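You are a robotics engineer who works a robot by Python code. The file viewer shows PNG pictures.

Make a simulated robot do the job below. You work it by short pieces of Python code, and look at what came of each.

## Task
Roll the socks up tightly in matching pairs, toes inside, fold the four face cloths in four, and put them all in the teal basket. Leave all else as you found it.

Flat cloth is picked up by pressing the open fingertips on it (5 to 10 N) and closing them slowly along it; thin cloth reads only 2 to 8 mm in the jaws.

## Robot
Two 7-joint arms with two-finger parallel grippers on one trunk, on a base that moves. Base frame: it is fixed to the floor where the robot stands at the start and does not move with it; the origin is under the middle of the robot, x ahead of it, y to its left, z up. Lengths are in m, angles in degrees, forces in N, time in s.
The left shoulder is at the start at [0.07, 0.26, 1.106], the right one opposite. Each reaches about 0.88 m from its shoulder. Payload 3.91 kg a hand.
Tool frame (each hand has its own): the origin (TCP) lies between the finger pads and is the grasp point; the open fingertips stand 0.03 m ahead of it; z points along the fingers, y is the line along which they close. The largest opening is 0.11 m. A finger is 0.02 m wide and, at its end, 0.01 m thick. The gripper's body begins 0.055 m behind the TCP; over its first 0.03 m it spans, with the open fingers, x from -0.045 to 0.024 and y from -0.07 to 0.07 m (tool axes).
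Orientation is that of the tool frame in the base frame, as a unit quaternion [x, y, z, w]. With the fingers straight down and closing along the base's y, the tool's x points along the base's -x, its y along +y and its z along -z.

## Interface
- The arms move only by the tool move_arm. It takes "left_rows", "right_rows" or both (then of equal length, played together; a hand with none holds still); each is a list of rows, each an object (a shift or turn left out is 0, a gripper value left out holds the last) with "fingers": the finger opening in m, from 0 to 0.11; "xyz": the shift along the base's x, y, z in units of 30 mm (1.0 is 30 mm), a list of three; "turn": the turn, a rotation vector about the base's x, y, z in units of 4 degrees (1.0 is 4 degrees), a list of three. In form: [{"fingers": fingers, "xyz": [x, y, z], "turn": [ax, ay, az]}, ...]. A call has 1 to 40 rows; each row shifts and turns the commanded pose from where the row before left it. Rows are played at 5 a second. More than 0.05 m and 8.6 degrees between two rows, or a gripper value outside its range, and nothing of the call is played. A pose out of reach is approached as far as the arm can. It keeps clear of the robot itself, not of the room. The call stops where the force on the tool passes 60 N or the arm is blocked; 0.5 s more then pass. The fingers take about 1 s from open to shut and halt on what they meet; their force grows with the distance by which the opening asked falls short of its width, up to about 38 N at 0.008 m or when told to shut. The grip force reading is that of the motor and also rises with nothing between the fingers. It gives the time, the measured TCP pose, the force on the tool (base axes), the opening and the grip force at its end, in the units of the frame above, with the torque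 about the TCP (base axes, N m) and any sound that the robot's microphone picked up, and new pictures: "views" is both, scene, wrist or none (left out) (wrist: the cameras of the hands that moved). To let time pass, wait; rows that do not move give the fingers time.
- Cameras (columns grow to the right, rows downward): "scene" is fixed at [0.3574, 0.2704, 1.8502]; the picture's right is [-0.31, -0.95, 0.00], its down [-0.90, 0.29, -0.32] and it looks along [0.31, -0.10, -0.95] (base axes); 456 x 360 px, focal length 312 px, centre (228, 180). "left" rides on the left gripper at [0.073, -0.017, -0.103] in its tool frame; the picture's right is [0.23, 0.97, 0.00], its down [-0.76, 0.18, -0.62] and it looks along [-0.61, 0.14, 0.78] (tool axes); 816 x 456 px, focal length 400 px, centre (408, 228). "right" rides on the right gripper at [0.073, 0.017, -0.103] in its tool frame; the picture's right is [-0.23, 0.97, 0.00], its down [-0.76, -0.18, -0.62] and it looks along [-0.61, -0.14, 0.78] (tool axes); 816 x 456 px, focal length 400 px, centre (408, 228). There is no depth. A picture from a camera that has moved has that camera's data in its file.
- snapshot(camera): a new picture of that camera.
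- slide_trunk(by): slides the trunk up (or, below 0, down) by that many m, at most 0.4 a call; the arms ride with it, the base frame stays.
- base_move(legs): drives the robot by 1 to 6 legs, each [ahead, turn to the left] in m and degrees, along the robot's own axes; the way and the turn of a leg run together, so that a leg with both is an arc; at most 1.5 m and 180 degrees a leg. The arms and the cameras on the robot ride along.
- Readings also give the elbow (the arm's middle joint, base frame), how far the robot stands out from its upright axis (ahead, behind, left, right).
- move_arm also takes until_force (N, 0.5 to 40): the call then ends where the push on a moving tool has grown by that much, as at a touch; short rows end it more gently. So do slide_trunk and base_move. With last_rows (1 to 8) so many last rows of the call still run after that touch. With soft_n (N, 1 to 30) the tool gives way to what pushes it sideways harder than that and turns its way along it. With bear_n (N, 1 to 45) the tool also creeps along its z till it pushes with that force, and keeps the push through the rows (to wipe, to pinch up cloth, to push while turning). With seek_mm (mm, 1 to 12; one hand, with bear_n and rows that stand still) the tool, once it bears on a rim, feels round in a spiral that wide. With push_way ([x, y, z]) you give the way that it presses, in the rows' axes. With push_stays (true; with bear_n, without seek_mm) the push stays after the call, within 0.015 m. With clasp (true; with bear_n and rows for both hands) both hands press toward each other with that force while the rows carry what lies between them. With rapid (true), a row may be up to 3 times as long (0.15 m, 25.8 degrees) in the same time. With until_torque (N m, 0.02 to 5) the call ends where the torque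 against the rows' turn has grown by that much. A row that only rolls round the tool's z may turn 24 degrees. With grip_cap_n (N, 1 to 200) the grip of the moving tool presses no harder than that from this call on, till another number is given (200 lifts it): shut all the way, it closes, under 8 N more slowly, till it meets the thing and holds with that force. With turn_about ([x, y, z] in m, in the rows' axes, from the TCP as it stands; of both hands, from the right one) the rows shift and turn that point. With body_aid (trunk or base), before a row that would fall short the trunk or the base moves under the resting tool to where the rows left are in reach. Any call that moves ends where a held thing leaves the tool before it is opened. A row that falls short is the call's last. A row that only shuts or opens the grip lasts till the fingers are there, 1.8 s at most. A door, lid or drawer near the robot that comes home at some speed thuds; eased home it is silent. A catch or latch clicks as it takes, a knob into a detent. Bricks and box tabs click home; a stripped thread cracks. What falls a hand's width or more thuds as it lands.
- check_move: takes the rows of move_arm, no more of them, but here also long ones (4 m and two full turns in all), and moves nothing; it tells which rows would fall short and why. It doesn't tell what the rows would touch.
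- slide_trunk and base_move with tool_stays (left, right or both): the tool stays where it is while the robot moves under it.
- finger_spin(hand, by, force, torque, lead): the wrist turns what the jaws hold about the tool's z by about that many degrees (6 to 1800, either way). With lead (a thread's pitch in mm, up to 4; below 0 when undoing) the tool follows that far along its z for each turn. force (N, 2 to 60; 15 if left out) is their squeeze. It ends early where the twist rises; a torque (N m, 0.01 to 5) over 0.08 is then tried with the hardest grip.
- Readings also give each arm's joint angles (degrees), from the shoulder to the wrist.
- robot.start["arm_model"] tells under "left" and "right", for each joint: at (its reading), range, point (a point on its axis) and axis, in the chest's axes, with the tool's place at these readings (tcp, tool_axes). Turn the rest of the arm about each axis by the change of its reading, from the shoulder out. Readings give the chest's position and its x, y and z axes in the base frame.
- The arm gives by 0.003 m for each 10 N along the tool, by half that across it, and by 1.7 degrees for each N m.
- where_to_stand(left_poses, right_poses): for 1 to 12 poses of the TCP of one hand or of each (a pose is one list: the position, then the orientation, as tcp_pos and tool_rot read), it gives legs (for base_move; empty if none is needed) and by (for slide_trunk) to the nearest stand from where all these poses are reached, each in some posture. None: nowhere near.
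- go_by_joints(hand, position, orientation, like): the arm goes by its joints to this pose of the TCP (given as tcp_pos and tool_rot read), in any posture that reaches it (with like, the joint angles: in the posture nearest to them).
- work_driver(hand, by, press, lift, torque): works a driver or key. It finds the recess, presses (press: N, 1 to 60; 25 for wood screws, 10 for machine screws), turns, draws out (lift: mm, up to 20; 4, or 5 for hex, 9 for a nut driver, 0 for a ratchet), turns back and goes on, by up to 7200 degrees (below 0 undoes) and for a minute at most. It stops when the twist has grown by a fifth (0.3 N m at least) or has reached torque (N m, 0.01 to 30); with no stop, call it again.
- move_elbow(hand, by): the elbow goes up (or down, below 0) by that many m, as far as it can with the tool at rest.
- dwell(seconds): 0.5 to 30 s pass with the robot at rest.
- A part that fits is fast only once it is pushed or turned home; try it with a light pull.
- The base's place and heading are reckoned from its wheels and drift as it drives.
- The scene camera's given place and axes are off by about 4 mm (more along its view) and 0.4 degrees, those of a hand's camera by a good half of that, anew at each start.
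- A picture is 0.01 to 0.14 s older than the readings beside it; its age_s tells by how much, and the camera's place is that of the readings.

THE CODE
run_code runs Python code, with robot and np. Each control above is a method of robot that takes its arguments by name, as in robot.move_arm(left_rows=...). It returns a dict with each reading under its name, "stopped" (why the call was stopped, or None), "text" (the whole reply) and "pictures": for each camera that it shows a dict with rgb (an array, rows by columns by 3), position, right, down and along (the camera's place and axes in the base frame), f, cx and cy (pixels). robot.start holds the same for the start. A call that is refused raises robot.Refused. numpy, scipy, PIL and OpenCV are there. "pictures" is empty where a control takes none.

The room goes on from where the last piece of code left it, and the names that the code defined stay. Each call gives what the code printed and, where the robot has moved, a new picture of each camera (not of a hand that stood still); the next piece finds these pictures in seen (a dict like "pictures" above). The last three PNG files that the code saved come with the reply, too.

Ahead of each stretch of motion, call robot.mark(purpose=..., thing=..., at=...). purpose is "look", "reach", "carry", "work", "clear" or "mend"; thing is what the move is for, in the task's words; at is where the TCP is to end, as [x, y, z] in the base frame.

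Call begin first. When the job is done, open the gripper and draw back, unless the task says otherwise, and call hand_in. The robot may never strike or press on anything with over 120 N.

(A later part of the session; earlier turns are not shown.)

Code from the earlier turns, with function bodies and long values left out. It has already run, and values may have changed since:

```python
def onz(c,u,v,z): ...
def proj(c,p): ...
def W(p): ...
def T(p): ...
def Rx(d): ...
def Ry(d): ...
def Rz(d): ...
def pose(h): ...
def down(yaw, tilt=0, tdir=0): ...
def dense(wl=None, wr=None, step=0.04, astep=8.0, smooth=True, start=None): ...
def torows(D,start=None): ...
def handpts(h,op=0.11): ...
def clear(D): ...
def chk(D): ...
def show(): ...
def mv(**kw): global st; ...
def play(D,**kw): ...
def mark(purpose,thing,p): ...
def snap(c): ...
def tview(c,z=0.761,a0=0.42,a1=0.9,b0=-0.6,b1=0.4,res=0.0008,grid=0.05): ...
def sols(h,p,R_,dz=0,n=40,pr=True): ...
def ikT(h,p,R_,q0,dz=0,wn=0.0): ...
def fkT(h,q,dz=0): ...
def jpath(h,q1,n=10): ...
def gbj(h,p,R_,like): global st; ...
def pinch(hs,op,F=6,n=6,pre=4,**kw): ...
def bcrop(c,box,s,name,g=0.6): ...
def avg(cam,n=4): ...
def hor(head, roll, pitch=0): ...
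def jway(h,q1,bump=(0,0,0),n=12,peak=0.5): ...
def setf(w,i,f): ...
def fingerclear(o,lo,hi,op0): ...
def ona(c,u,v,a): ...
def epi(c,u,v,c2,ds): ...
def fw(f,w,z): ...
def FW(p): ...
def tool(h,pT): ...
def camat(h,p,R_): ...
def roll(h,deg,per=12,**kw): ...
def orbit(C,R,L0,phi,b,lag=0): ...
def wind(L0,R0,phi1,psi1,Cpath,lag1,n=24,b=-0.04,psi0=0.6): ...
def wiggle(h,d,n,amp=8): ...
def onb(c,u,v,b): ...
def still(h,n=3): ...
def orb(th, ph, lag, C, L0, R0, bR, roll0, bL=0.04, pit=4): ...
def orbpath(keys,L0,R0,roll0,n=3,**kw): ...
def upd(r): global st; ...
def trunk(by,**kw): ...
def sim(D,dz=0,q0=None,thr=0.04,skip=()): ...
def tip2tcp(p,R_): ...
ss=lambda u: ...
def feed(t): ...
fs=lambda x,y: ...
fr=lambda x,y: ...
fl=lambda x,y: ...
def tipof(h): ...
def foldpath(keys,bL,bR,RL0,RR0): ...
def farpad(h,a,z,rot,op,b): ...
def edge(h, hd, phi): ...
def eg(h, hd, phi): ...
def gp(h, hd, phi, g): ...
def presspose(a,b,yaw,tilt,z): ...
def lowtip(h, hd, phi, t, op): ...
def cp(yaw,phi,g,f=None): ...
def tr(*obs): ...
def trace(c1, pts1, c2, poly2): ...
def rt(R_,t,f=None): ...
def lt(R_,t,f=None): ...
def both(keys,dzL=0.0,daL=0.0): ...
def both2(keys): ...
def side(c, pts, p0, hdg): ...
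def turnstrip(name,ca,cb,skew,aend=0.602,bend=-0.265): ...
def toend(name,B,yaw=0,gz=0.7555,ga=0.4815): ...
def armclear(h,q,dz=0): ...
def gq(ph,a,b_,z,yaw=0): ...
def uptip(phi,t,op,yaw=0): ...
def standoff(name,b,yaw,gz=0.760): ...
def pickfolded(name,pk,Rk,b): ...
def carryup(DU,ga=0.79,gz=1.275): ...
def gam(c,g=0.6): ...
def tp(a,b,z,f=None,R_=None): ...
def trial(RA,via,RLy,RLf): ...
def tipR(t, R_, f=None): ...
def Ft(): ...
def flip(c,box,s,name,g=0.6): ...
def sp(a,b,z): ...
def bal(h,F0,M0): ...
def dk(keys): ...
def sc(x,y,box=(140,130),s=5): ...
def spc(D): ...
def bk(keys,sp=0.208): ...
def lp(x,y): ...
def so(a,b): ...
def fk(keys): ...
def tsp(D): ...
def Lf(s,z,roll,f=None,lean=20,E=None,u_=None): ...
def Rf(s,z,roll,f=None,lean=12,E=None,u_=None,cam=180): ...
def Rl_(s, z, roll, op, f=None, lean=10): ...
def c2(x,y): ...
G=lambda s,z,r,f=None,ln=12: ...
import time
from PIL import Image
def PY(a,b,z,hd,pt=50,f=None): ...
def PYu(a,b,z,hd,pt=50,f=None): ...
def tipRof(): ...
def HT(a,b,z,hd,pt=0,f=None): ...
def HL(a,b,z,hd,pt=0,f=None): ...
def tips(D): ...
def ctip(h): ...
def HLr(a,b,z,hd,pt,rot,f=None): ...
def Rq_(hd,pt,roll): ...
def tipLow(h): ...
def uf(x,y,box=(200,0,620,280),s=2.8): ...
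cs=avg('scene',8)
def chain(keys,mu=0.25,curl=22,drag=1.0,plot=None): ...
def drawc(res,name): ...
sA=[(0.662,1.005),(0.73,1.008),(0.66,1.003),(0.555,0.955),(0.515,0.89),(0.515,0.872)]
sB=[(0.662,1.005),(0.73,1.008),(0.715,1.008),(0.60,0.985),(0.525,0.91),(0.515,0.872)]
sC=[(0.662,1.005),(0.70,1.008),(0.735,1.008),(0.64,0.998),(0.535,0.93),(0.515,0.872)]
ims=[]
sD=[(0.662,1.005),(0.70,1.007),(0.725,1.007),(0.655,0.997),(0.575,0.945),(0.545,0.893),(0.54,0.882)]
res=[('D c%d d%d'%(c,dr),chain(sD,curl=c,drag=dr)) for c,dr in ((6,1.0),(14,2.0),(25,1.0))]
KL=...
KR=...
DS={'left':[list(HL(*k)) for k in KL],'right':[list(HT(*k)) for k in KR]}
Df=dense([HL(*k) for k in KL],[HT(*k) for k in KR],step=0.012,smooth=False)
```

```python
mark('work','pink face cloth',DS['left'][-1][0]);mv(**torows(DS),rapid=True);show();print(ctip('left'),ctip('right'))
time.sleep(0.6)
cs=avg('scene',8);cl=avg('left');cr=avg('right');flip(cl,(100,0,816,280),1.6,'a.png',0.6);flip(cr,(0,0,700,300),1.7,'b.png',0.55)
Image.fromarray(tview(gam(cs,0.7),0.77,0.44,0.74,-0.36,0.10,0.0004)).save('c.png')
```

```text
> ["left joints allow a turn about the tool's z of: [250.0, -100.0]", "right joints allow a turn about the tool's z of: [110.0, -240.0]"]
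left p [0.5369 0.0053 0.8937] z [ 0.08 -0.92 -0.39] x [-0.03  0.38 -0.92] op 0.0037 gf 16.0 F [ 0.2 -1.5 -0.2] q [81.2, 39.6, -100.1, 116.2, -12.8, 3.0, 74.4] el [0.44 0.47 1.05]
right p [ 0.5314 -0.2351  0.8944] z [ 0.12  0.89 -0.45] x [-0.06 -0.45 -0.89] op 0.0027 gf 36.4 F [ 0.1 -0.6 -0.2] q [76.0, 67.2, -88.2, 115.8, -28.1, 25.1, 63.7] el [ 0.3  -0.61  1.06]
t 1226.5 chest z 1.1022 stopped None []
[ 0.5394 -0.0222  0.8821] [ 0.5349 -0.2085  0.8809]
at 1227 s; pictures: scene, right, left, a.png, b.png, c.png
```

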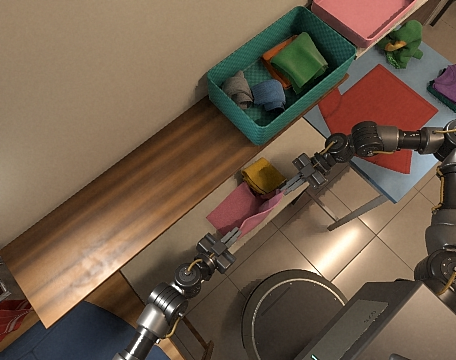

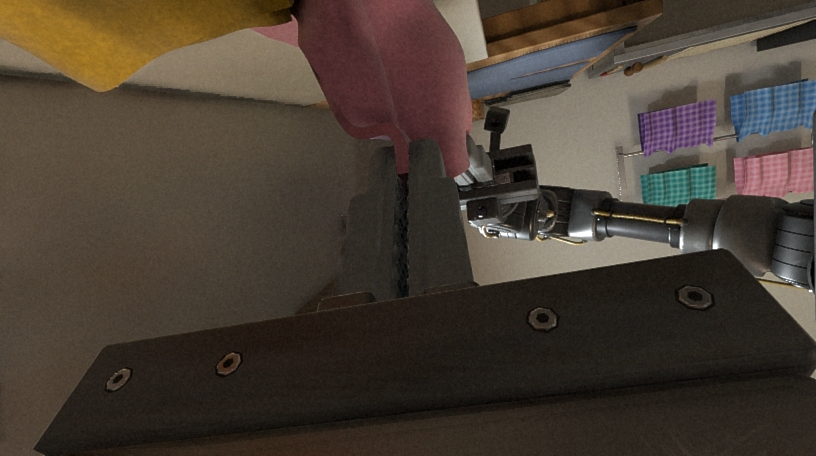

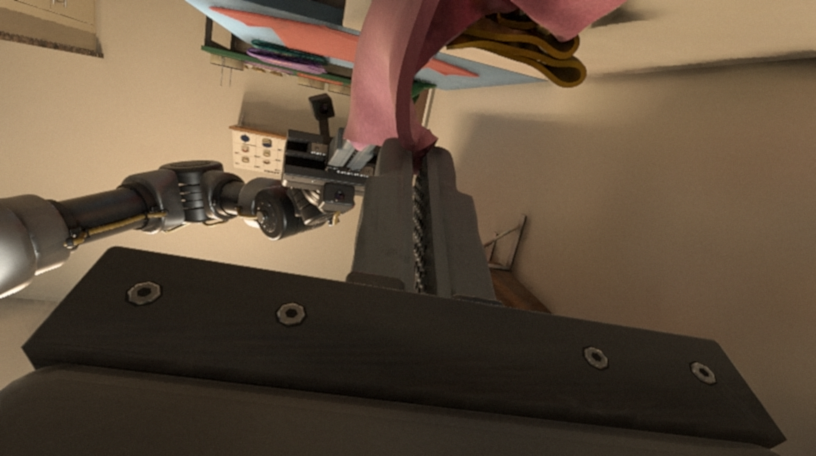

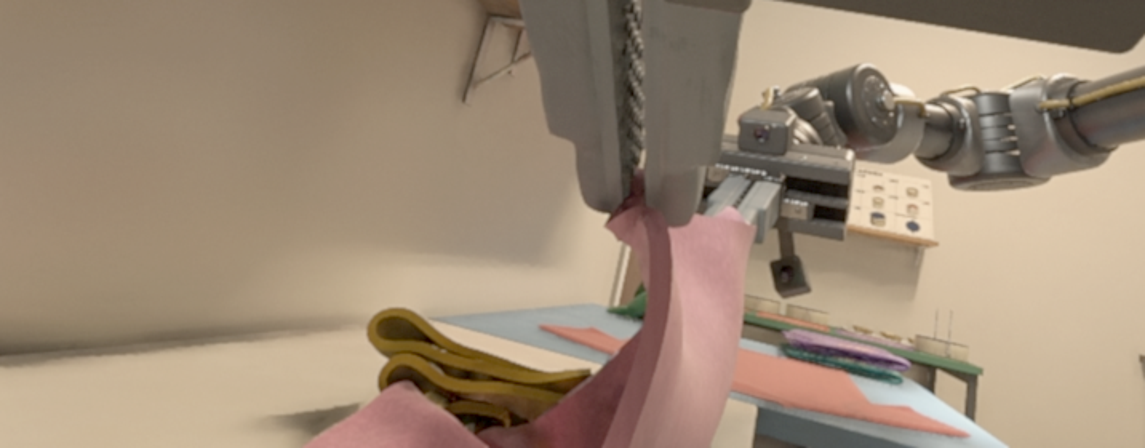

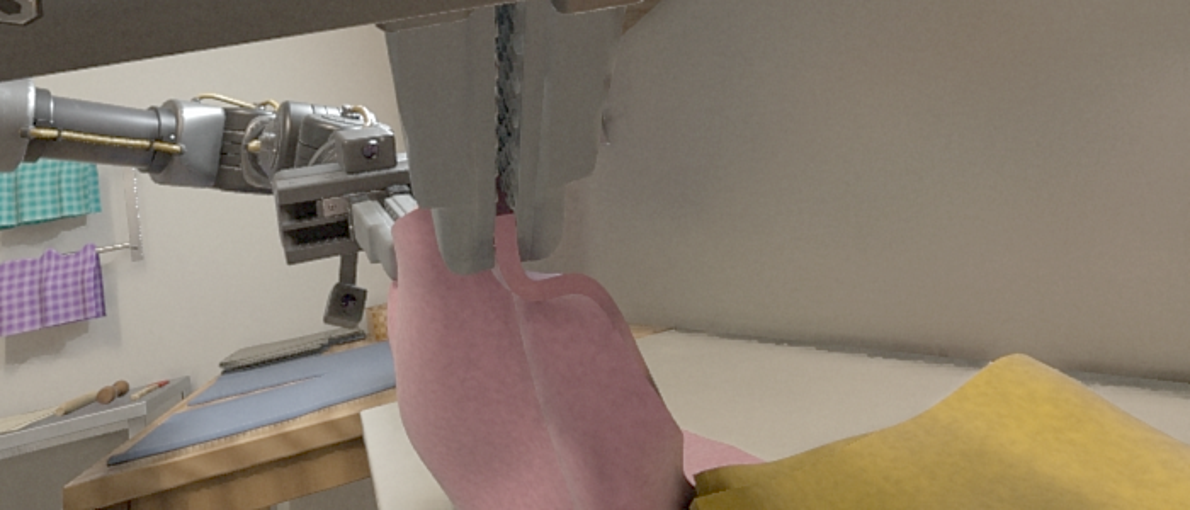

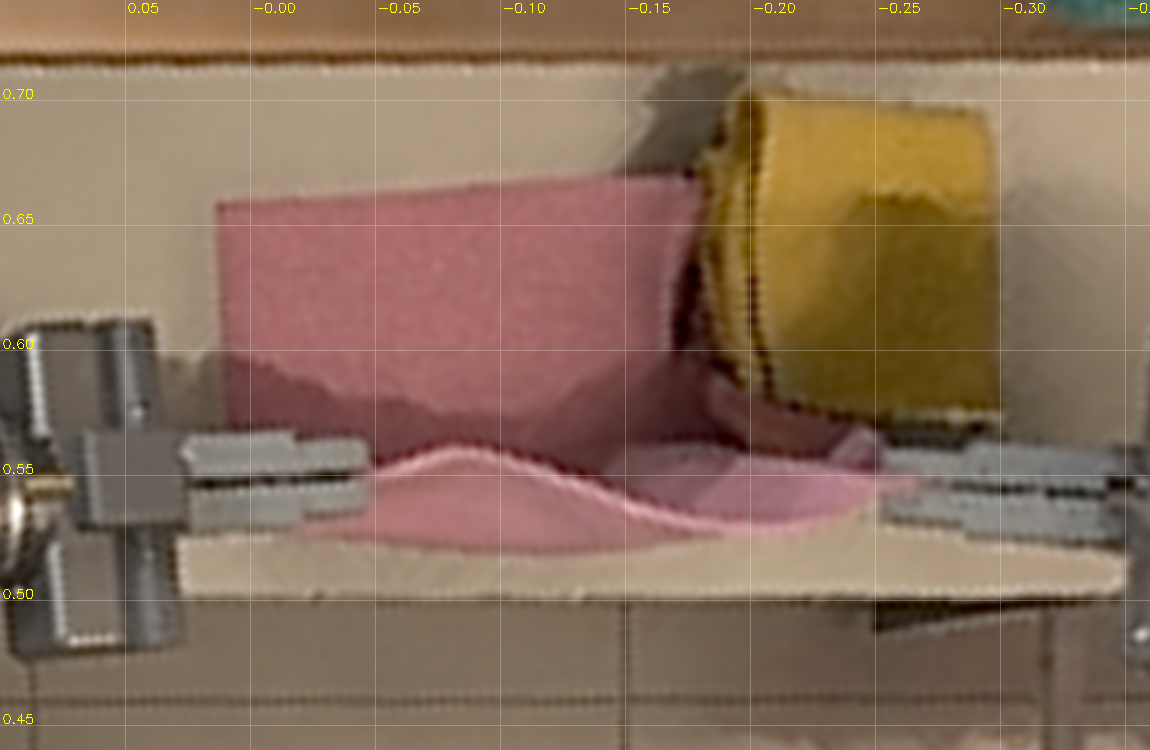

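```python
J=np.array([0.655,-0.205,0.775])
def HTr(a,b,z,hd,pt,rot,f=None): return rt(Ry(rot)@hor(hd,180,pt),(a,b,z),f)
wl=[HLr(0.582,-0.018,0.863,-83,24,5),HLr(0.618,-0.015,0.825,-82,30,13),HLr(0.640,-0.014,0.788,-80,36,22)]
wr=[HTr(0.582,-0.208,0.876,80,26,5),HTr(0.622,-0.205,0.858,78,27,12),HTr(0.648,-0.199,0.84,76,28,20)]
D=dense(wl,wr,step=0.012,astep=5);chk(D);sim(D,thr=0.06);tips(D)
for h in D:
    p,R_=D[h][-1][:2];print((handpts(h)[:,:3]@R_.T+p).round(3)[[0,2,6,8,15,16]].tolist())
```

```text
rows 12 clear {} | every row is in reach
left q [  83.   24. -105.   79.  -27.   30.   88.] el [0.48 0.37 1.05] err 0.0 margin 30 {'shelf': (0.037, 11), 'table': (0.018, 11)}
right q [ 79.  49. -91.  85. -38.  38.  74.] el [ 0.4  -0.54  1.05] err 0.0 margin 31 {'shelf': (0.02, 11), 'bFront': (0.039, 11)}
0.187/0.235/0.151 0.188/0.229/0.142 0.189/0.224/0.133 0.190/0.219/0.125 0.191/0.214/0.116 0.191/0.209/0.108 0.192/0.205/0.100 0.192/0.201/0.092 0.192/0.198/0.085 0.192/0.195/0.078 0.192/0.193/0.072 0.192/0.192/0.066 
[[0.602, 0.016, 0.897], [0.666, 0.028, 0.871], [0.574, 0.055, 0.848], [0.638, 0.068, 0.822], [0.606, 0.138, 0.821], [0.611, 0.17, 0.848]]
[[0.727, -0.268, 0.896], [0.663, -0.251, 0.919], [0.699, -0.3, 0.841], [0.635, -0.283, 0.865], [0.595, -0.349, 0.855], [0.595, -0.383, 0.879]]
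at 1227 s; pictures: scene
```

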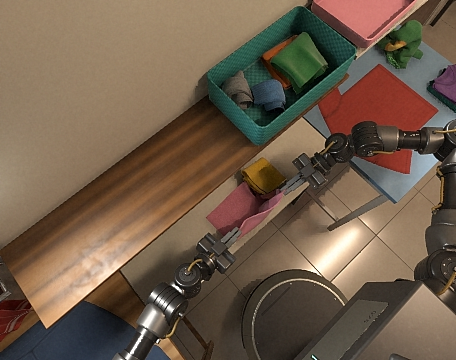

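```python
mark('work','pink face cloth',wl[-1][0])
D1={h:o[:9] for h,o in D.items()};D2={h:o[9:] for h,o in D.items()}
play(D1);show();print(ctip('left'),ctip('right'))
cs=avg('scene',8);cl=avg('left');cr=avg('right');flip(cl,(100,0,816,280),1.6,'a.png',0.6);flip(cr,(0,0,816,300),1.5,'b.png',0.55)
Image.fromarray(tview(gam(cs,0.7),0.77,0.44,0.74,-0.36,0.10,0.0004)).save('c.png')
```

```text
> ["left joints allow a turn about the tool's z of: [270.0, -100.0]", "right joints allow a turn about the tool's z of: [110.0, -260.0]"]
left p [0.6219 0.0111 0.8345] z [-0.01 -0.85 -0.53] x [-0.28  0.51 -0.81] op 0.0037 gf 15.2 F [ 0.2 -1.8  0.2] q [82.6, 29.7, -102.6, 90.5, -22.2, 21.3, 83.9] el [0.47 0.41 1.05]
right p [ 0.6234 -0.2298  0.8695] z [ 0.07  0.87 -0.49] x [-0.3  -0.45 -0.84] op 0.0027 gf 36.2 F [-0.1 -0.3 -0.4] q [79.0, 53.7, -90.2, 93.1, -34.3, 34.3, 71.2] el [ 0.37 -0.56  1.05]
t 1229.7 chest z 1.1021 stopped None []
[ 0.6215 -0.0142  0.8185] [ 0.6256 -0.2038  0.8547]
at 1230 s; pictures: scene, right, left, a.png, b.png, c.png
```

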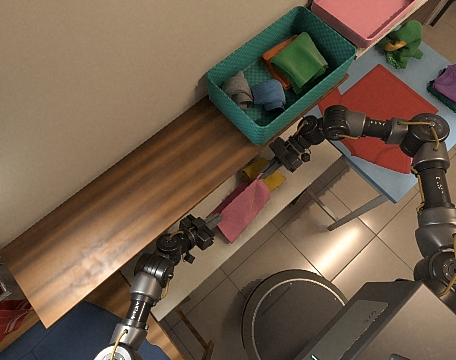

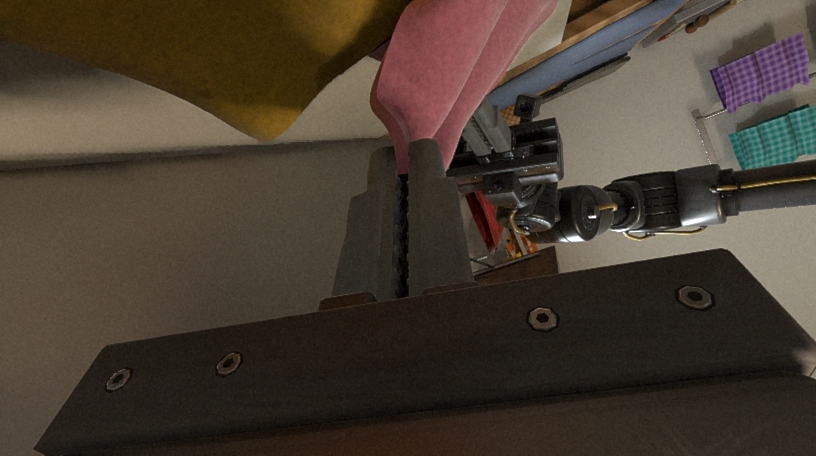

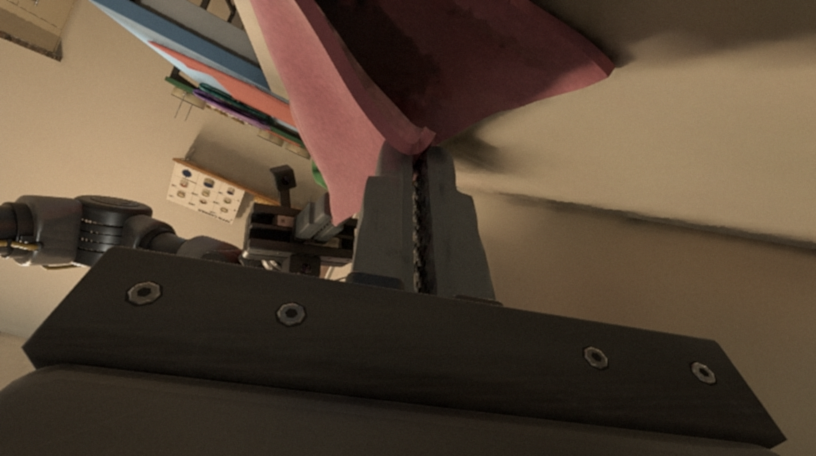

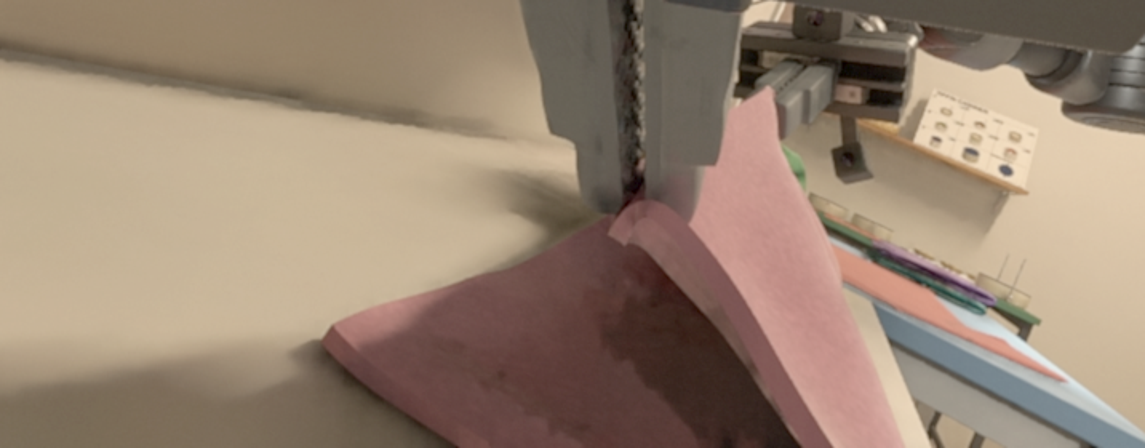

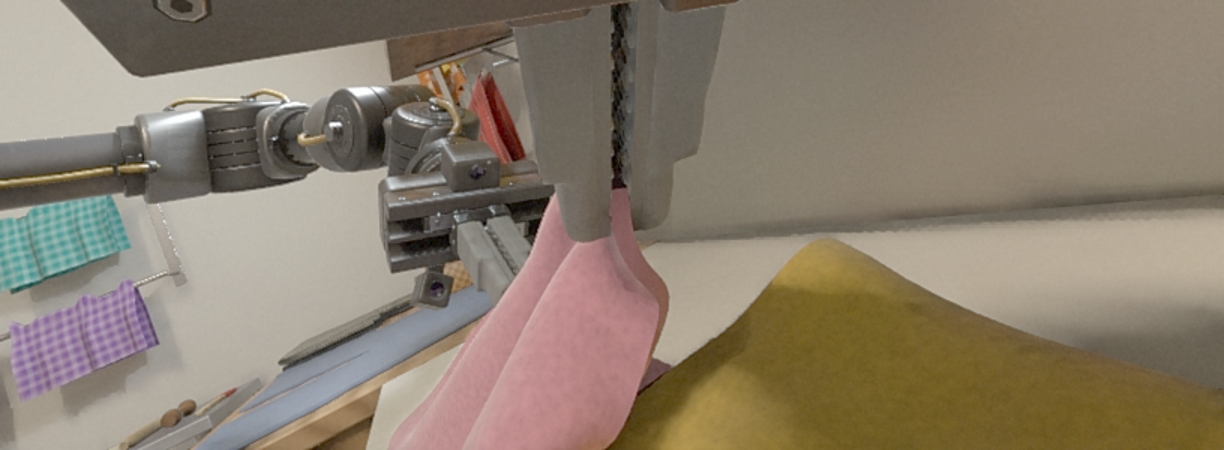

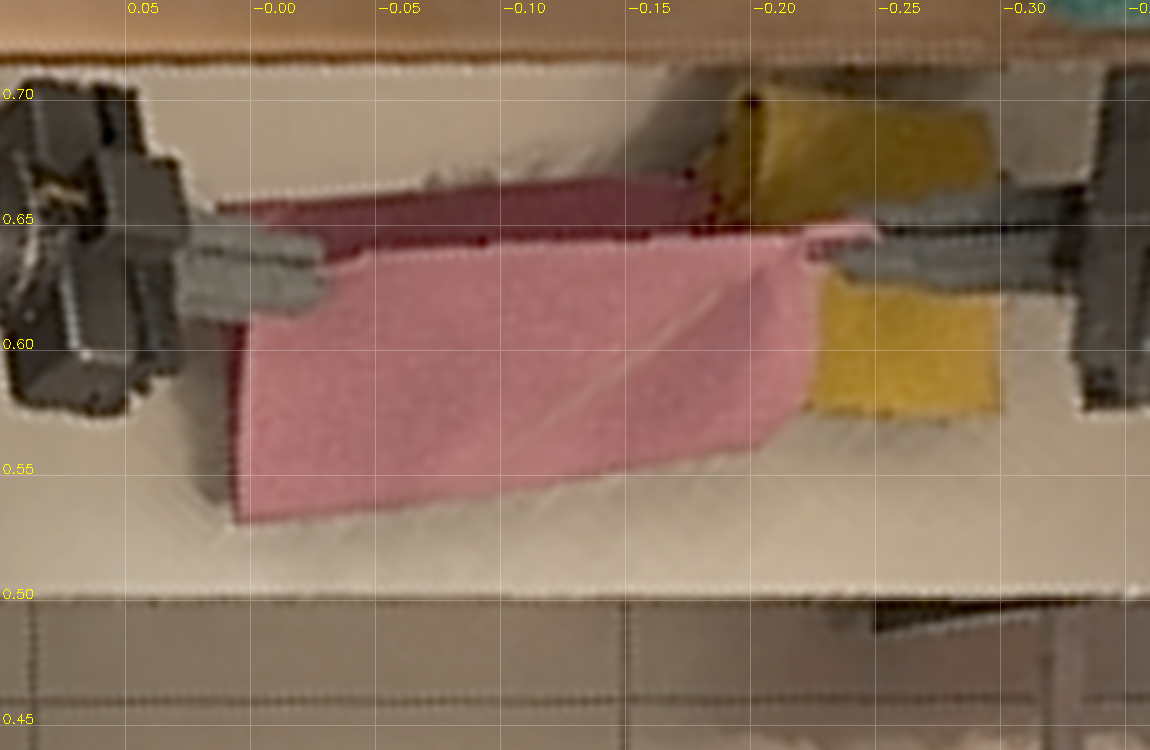

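```python
wl=[HLr(0.637,-0.008,0.80,-81,34,19),HLr(0.648,-0.004,0.782,-80,37,24)]
wr=[HTr(0.643,-0.196,0.845,77,28,18),HTr(0.657,-0.188,0.836,76,28,23)]
D=dense(wl,wr,step=0.01,astep=5);print(clear(D));sim(D,thr=0.06);tips(D)
play(D);show();print(ctip('left'),ctip('right'))
cs=avg('scene',8);cl=avg('left');cr=avg('right');flip(cl,(100,0,816,280),1.6,'a.png',0.6);flip(cr,(0,0,816,300),1.5,'b.png',0.55)
Image.fromarray(tview(gam(cs,0.7),0.77,0.44,0.74,-0.36,0.10,0.0004)).save('c.png')
```

```text
{('left', 'table'): (0.029, 4)}
left q [  83.   23. -106.   74.  -29.   34.   87.] el [0.49 0.37 1.05] err 0.0 margin 41 {'table': (0.012, 4), 'shelf': (0.033, 4)}
right q [ 80.  45. -92.  81. -39.  40.  76.] el [ 0.41 -0.52  1.05] err 0.0 margin 45 {'shelf': (0.018, 3), 'bFront': (0.036, 4)}
0.193/0.198/0.080 0.193/0.199/0.075 0.193/0.199/0.070 0.193/0.200/0.066 0.192/0.201/0.063 
  > ["left joints allow a turn about the tool's z of: [290.0, -120.0]", "right joints allow a turn about the tool's z of: [110.0, -280.0]"]
left p [0.6515 0.0194 0.8001] z [-0.12 -0.79 -0.6 ] x [-0.42  0.59 -0.69] op 0.0037 gf 15.4 F [-0.2 -2.5 -0.4] q [82.9, 22.5, -105.3, 74.0, -29.4, 34.4, 86.8] el [0.49 0.37 1.05]
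right p [ 0.6564 -0.2137  0.8512] z [ 0.01  0.86 -0.52] x [-0.45 -0.46 -0.77] op 0.0027 gf 36.3 F [-0.  -0.3 -0.6] q [79.9, 45.3, -91.6, 80.6, -39.5, 40.0, 75.5] el [ 0.41 -0.52  1.05]
t 1231.1 chest z 1.1021 stopped None []
[ 0.6478 -0.0043  0.782 ] [ 0.6567 -0.188   0.8357]
at 1231 s; pictures: scene, right, left, a.png, b.png, c.png
```

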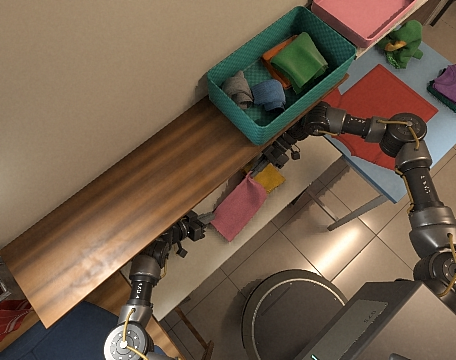

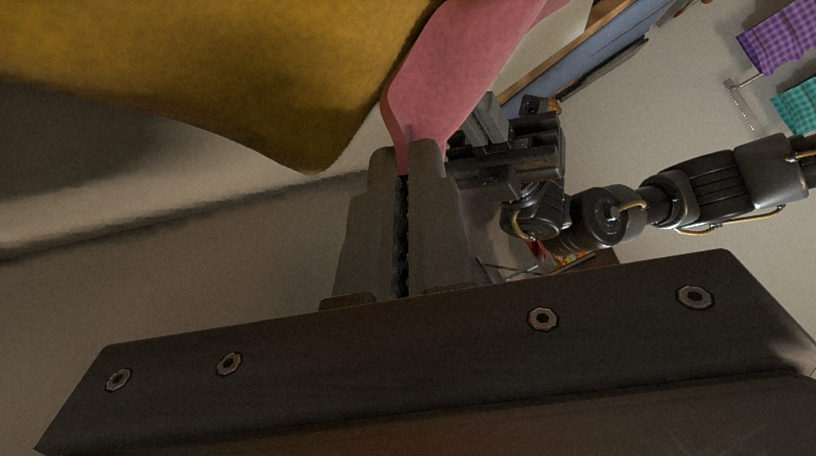

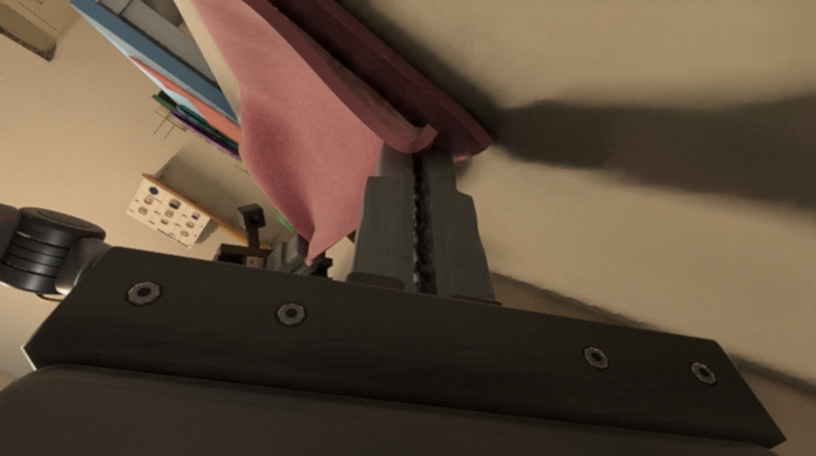

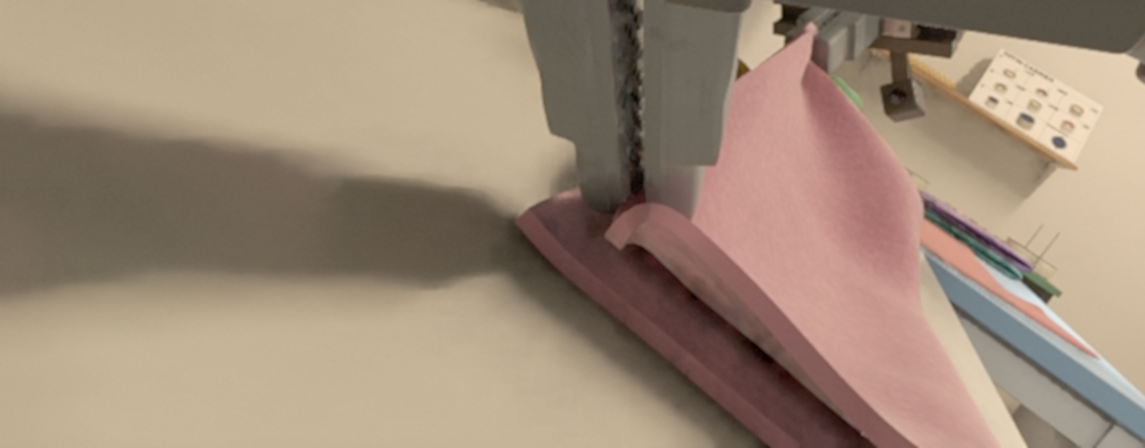

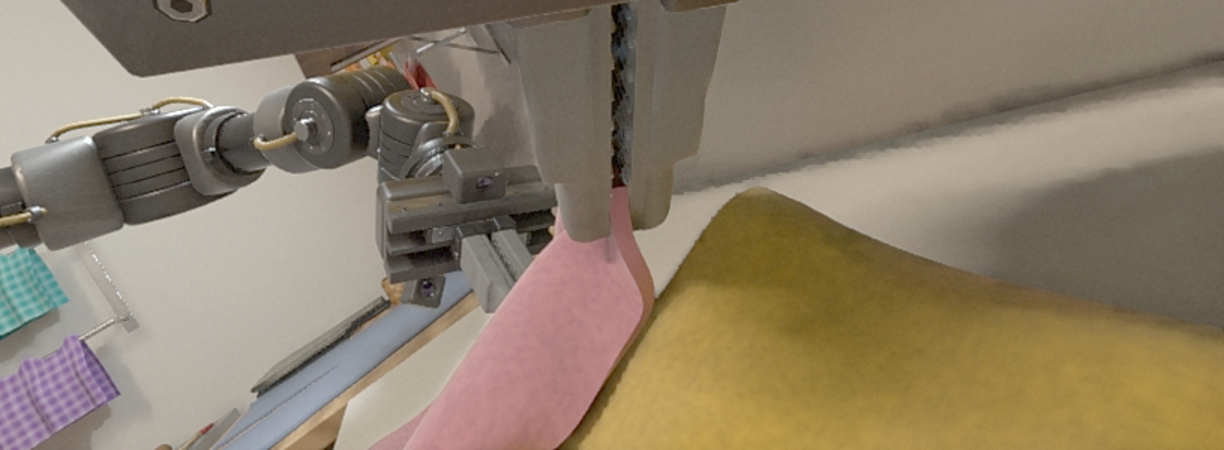

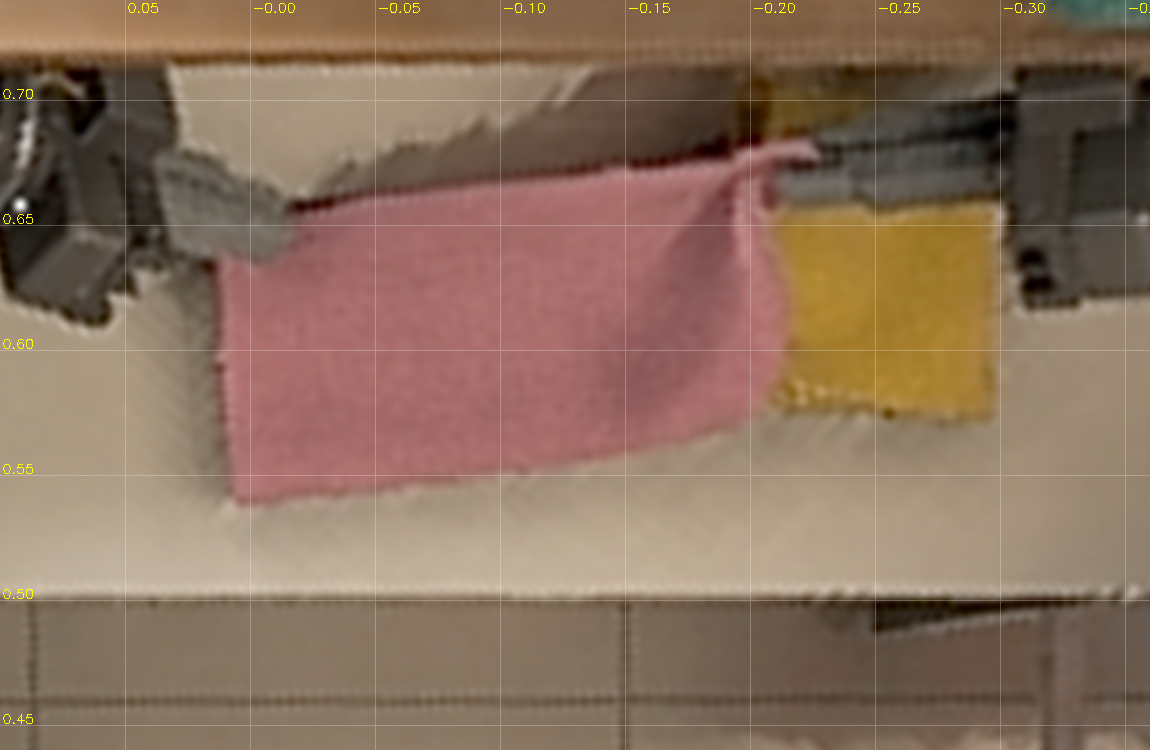

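```python
pL,RL_=pose('left');pR,RR_=pose('right')
mark('clear','pink face cloth',pL+[-0.01,0.07,0.04])
mv(left_rows=[{'fingers':0.012},{'fingers':0.022},{}],right_rows=[{'fingers':0.012},{'fingers':0.022},{}])
wl=[(pL+[0.006,0.016,0.013],RL_,0.026),HL(0.63,0.065,0.825,-80,36,0.03)]
wr=[(pR+[0.004,-0.022,0.013],RR_,0.026),HT(0.615,-0.255,0.868,76,34,0.034)]
D=dense(wl,wr,step=0.014,astep=6);print(clear(D));sim(D,thr=0.06)
play(D);show()
cs=avg('scene',8);cl=avg('left');cr=avg('right');flip(cl,(0,0,816,280),1.5,'a.png',0.6);flip(cr,(0,0,816,300),1.5,'b.png',0.55)
Image.fromarray(tview(gam(cs,0.7),0.77,0.44,0.74,-0.36,0.10,0.0004)).save('c.png')
```

```text
> ["left joints allow a turn about the tool's z of: [290.0, -120.0]", "right joints allow a turn about the tool's z of: [110.0, -280.0]"]
{}
left q [  87.   40. -106.   99.  -22.   14.   73.] el [0.44 0.47 1.08] err 0.0 margin 41 {'table': (0.019, 0), 'shelf': (0.023, 2)}
right q [ 83.  62. -92. 101. -35.  27.  63.] el [ 0.33 -0.59  1.08] err 0.0 margin 43 {'shelf': (0.004, 2), 'bFront': (0.023, 1), 'bRight': (0.054, 2)}
  > ["left joints allow a turn about the tool's z of: [260.0, -110.0]", "right joints allow a turn about the tool's z of: [110.0, -240.0]"]
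left p [0.6251 0.0888 0.8432] z [ 0.14 -0.8  -0.59] x [-0.1   0.58 -0.81] op 0.0296 gf 0.1 F [ 0.3 -0.9  0.4] q [87.3, 40.2, -107.0, 99.8, -20.9, 13.5, 73.0] el [0.44 0.47 1.08]
right p [ 0.6091 -0.279   0.885 ] z [ 0.2   0.8  -0.56] x [-0.14 -0.54 -0.83] op 0.0337 gf 0.1 F [ 0.4 -0.7 -0.1] q [83.2, 62.2, -92.3, 101.0, -34.7, 27.3, 63.0] el [ 0.33 -0.59  1.08]
t 1234.4 chest z 1.1022 stopped None []
at 1234 s; pictures: scene, right, left, a.png, b.png, c.png
```

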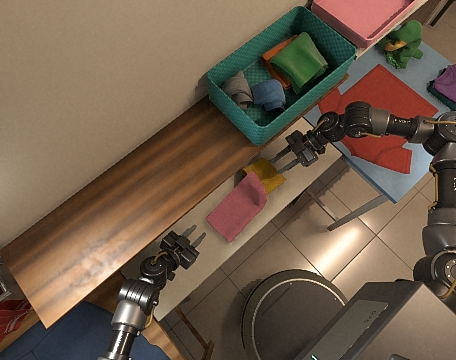

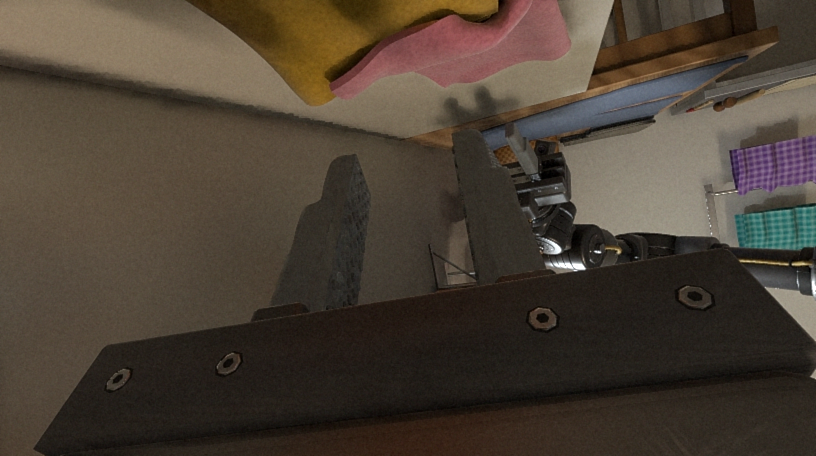

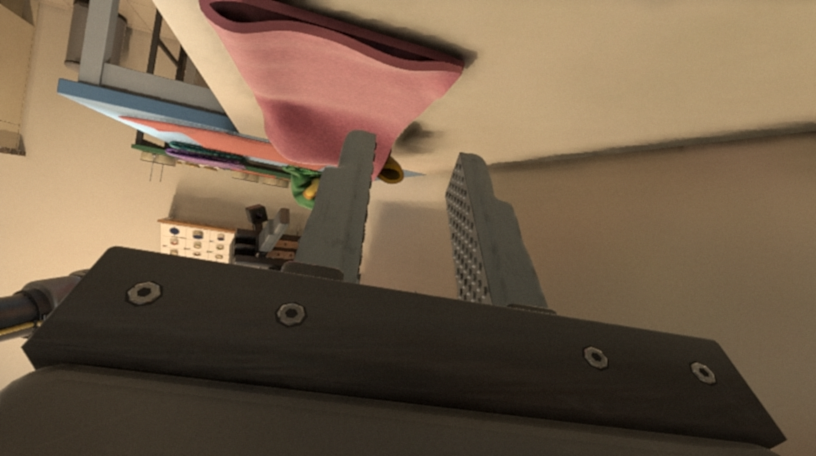

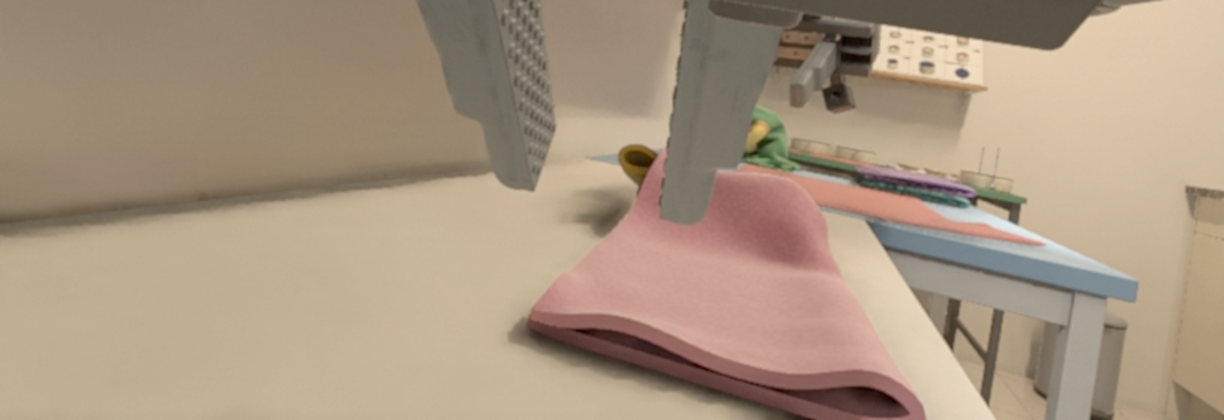

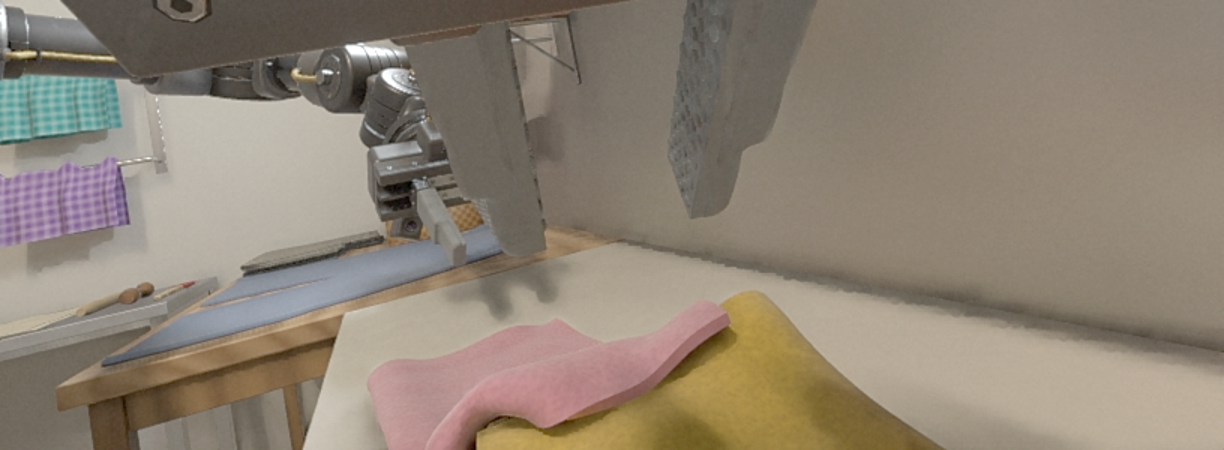

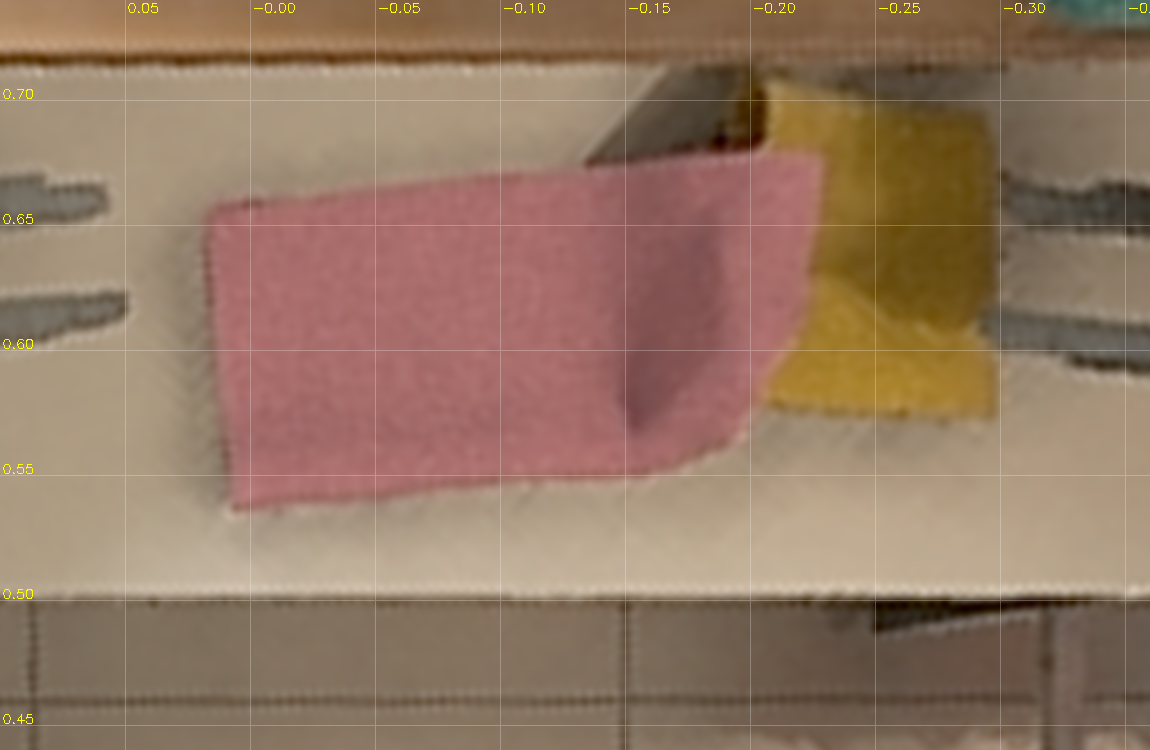

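```python
print(tr((cl,461,70),(cs,*proj(cs,W((0.655,0.018,0.77))))))
print('P3',tr((cr,331,90),(cs,*proj(cs,W((0.678,-0.228,0.77))))))
for px in ((461,62),(461,72),(330,25),(330,42),(203,5),(215,22)):print(px,T(onz(cl,*px,0.766)).round(4),T(onz(cl,*px,0.775)).round(4))
E2=np.array([0.596,0.0125,0]);u2=np.array([np.sin(np.radians(6)),-np.cos(np.radians(6)),0])
def F2(s,z,roll,f=None,lean=15,cam=0,da=0):
    R_=Rz(6)@Rx(roll)@down(cam,lean,0)
    t=E2+u2*s+[da,0,z]
    return lt(R_,t,f) if cam==0 else tipR(t,R_,f)
print(F2(0.2,0.8,50)[1][:,2].round(2))
for cam in (0,180):
  for lean in (12,22):
    w=[F2(0.12,0.86,25,0.04,lean,cam),F2(0.014,0.81,5,0.04,lean,cam),F2(0.014,0.765,0,0.04,lean,cam),F2(0.03,0.82,8,None,lean,cam),F2(0.11,0.88,30,None,lean,cam),F2(0.18,0.865,50,None,lean,cam),F2(0.215,0.83,65,None,lean,cam)]
    D=dense(None,w,step=0.02);print(cam,lean,clear(D),robot.check_move(**torows({'right':D['right'][::2]}))['text'][:300]);sim(D,thr=0.05)
```

```text
(array([0.6581, 0.0186, 0.7678]), [0.0028, 0.0028])
P3 (array([ 0.6657, -0.2122,  0.8192]), [0.0013, 0.0013])
(461, 62) [0.6585 0.0232 0.766 ] [0.6502 0.0444 0.775 ]
(461, 72) [0.6641 0.0115 0.766 ] [0.6552 0.034  0.775 ]
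(330, 25) [0.5944 0.0174 0.766 ] [0.5935 0.0392 0.775 ]
(330, 42) [ 0.5967 -0.0024  0.766 ] [0.5955 0.0217 0.775 ]
(203, 5) [ 0.5377 -0.0049  0.766 ] [0.5432 0.0195 0.775 ]
(215, 22) [ 0.5403 -0.0224  0.766 ] [0.5455 0.004  0.775 ]
[ 0.18  0.76 -0.62]
0 12 {('right', 'shelf'): (-0.013, 11), ('right', 'bFront'): (0.006, 30), ('right', 'bLeft'): (0.01, 29), 'hands': (0.045, 20)} every row is in reach
right q [  80.   54. -103.   92.  -16.   36.  -35.] el [ 0.37 -0.56  1.05] err 0.0 margin 20 {'shelf': (-0.017, 8), 'bFront': (0.0, 9), 'bLeft': (0.01, 29), 'table': (0.01, 22)}
0 22 {('right', 'shelf'): (0.008, 7), ('right', 'bFront'): (0.028, 8), 'hands': (0.041, 21)} every row is in reach
right q [  77.   58. -101.  101.  -10.   23.  -34.] el [ 0.35 -0.58  1.04] err 0.0 margin 19 {'shelf': (0.006, 6), 'bFront': (0.023, 7), 'bLeft': (0.042, 29), 'table': (0.01, 22)}
180 12 {('right', 'shelf'): (-0.012, 26), ('right', 'bFront'): (0.006, 26), ('right', 'bLeft'): (0.01, 25), 'hands': (0.037, 16)} every row is in reach
right q [ 68.  54. -81.  91. -33.  34. 137.] el [ 0.36 -0.56  1.01] err 0.0 margin 1 {'shelf': (-0.013, 26), 'bFront': (0.006, 26), 'bLeft': (0.01, 25), 'table': (0.011, 17)}
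180 22 {('right', 'shelf'): (0.025, 25), 'hands': (0.045, 15)} right hand would fall short: row 8, 9, 10, 11 (row 8: joint 5, 7 at its end (1 is at the shoulder); short by 0.027 m and 4.0 degrees; another posture of the arm reaches the last pose; with body_aid the robot looks for a place from which the rows are in reach)
right q [ 50.  55. -57.  99. -39.  19. 135.] el [ 0.32 -0.57  0.96] err 0.0056 margin 0 {'shelf': (0.025, 25), 'bFront': (0.04, 25), 'bLeft': (0.044, 23), 'table': (0.009, 17)}
at 1234 s; pictures: scene
```

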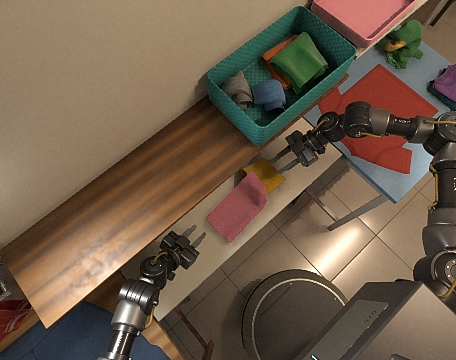

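```python
E2=np.array([0.592,0.0135,0])
wr=[F2(0.16,0.868,38,0.036,32,0,-0.05),F2(0.05,0.825,10,0.036,26,0,-0.012),F2(0.0145,0.795,-5,0.036,20),F2(0.0145,0.772,-6,0.036,20)]
wl=[HL(0.625,0.085,0.826,-80,36),HL(0.62,0.105,0.826,-80,36),HL(0.617,0.118,0.826,-80,36),HL(0.617,0.118,0.826,-80,36)]
D=dense(wl,wr,step=0.02,astep=7.5);chk(D);q1=sim(D,thr=0.05)
wf=[F2(0.0145,0.764,-6,None,20),F2(0.033,0.797,3,None,22),F2(0.07,0.828,17,None,26),F2(0.115,0.851,33,None,28),F2(0.16,0.85,48,None,27),F2(0.188,0.836,58,None,24),F2(0.198,0.826,63,None,22)]
Df=dense(None,wf,step=0.012,astep=5,start={'right':wr[-1]});print(clear(Df));sim(Df,q0=q1,thr=0.05)
```

```text
rows 26 clear {} | every row is in reach
left q [  88.   47. -108.  102.  -21.   18.   70.] el [0.41 0.51 1.08] err 0.0 margin 39 {'shelf': (0.04, 0)}
right q [  99.   -7. -113.   90.  -72.  -11.    1.] el [ 0.5  -0.19  1.15] err 0.0 margin 11 {'shelf': (0.042, 0), 'table': (0.005, 25)}
{'hands': (0.042, 1)}
right q [ 76.  57. -99. 103. -13.  18. -34.] el [ 0.35 -0.57  1.04] err 0.0 margin 12 {'table': (0.004, 0), 'shelf': (0.046, 1)}
at 1234 s; pictures: scene
```

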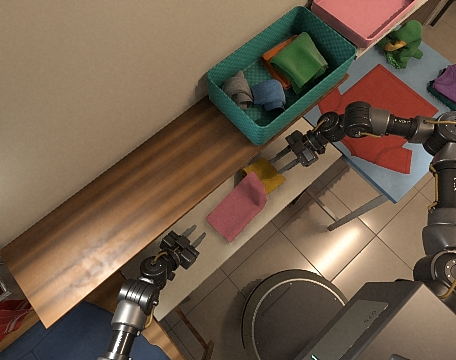

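```python
wr[-1]=F2(0.0145,0.783,-6,0.036,20)
D=dense(wl,wr,step=0.02,astep=7.5)
mark('reach','pink face cloth',wr[-1][0]);play(D);show();print(tipof('right'))
cl=avg('left');cr=avg('right');flip(cl,(100,0,620,260),2.3,'a.png',0.6);bcrop(cr,(150,0,700,300),2.2,'b.png',0.6)
Image.fromarray(tview(gam(cr,0.6),0.769,0.52,0.68,-0.08,0.07,0.0002,0.02)).save('c.png')
```

```text
> ["left joints allow a turn about the tool's z of: [250.0, -110.0]", "right joints allow a turn about the tool's z of: [170.0, -180.0]"]
left p [0.6131 0.1419 0.8425] z [ 0.14 -0.8  -0.59] x [-0.1   0.58 -0.81] op 0.0296 gf 0.0 F [ 0.4 -1.1  0.1] q [87.5, 47.4, -107.3, 101.9, -22.1, 17.3, 69.4] el [0.41 0.51 1.08]
right p [0.5923 0.0018 0.8144] z [ 0.35 -0.06 -0.94] x [0.93 0.14 0.33] op 0.0367 gf 0.0 F [-0.3 -0.4  0.6] q [102.0, -7.9, -115.4, 91.9, -69.5, -8.4, 2.4] el [ 0.5  -0.19  1.17]
t 1240.0 chest z 1.1023 stopped None []
[ 0.5934 -0.0014  0.783 ]
at 1240 s; pictures: scene, right, left, a.png, b.png, c.png
```

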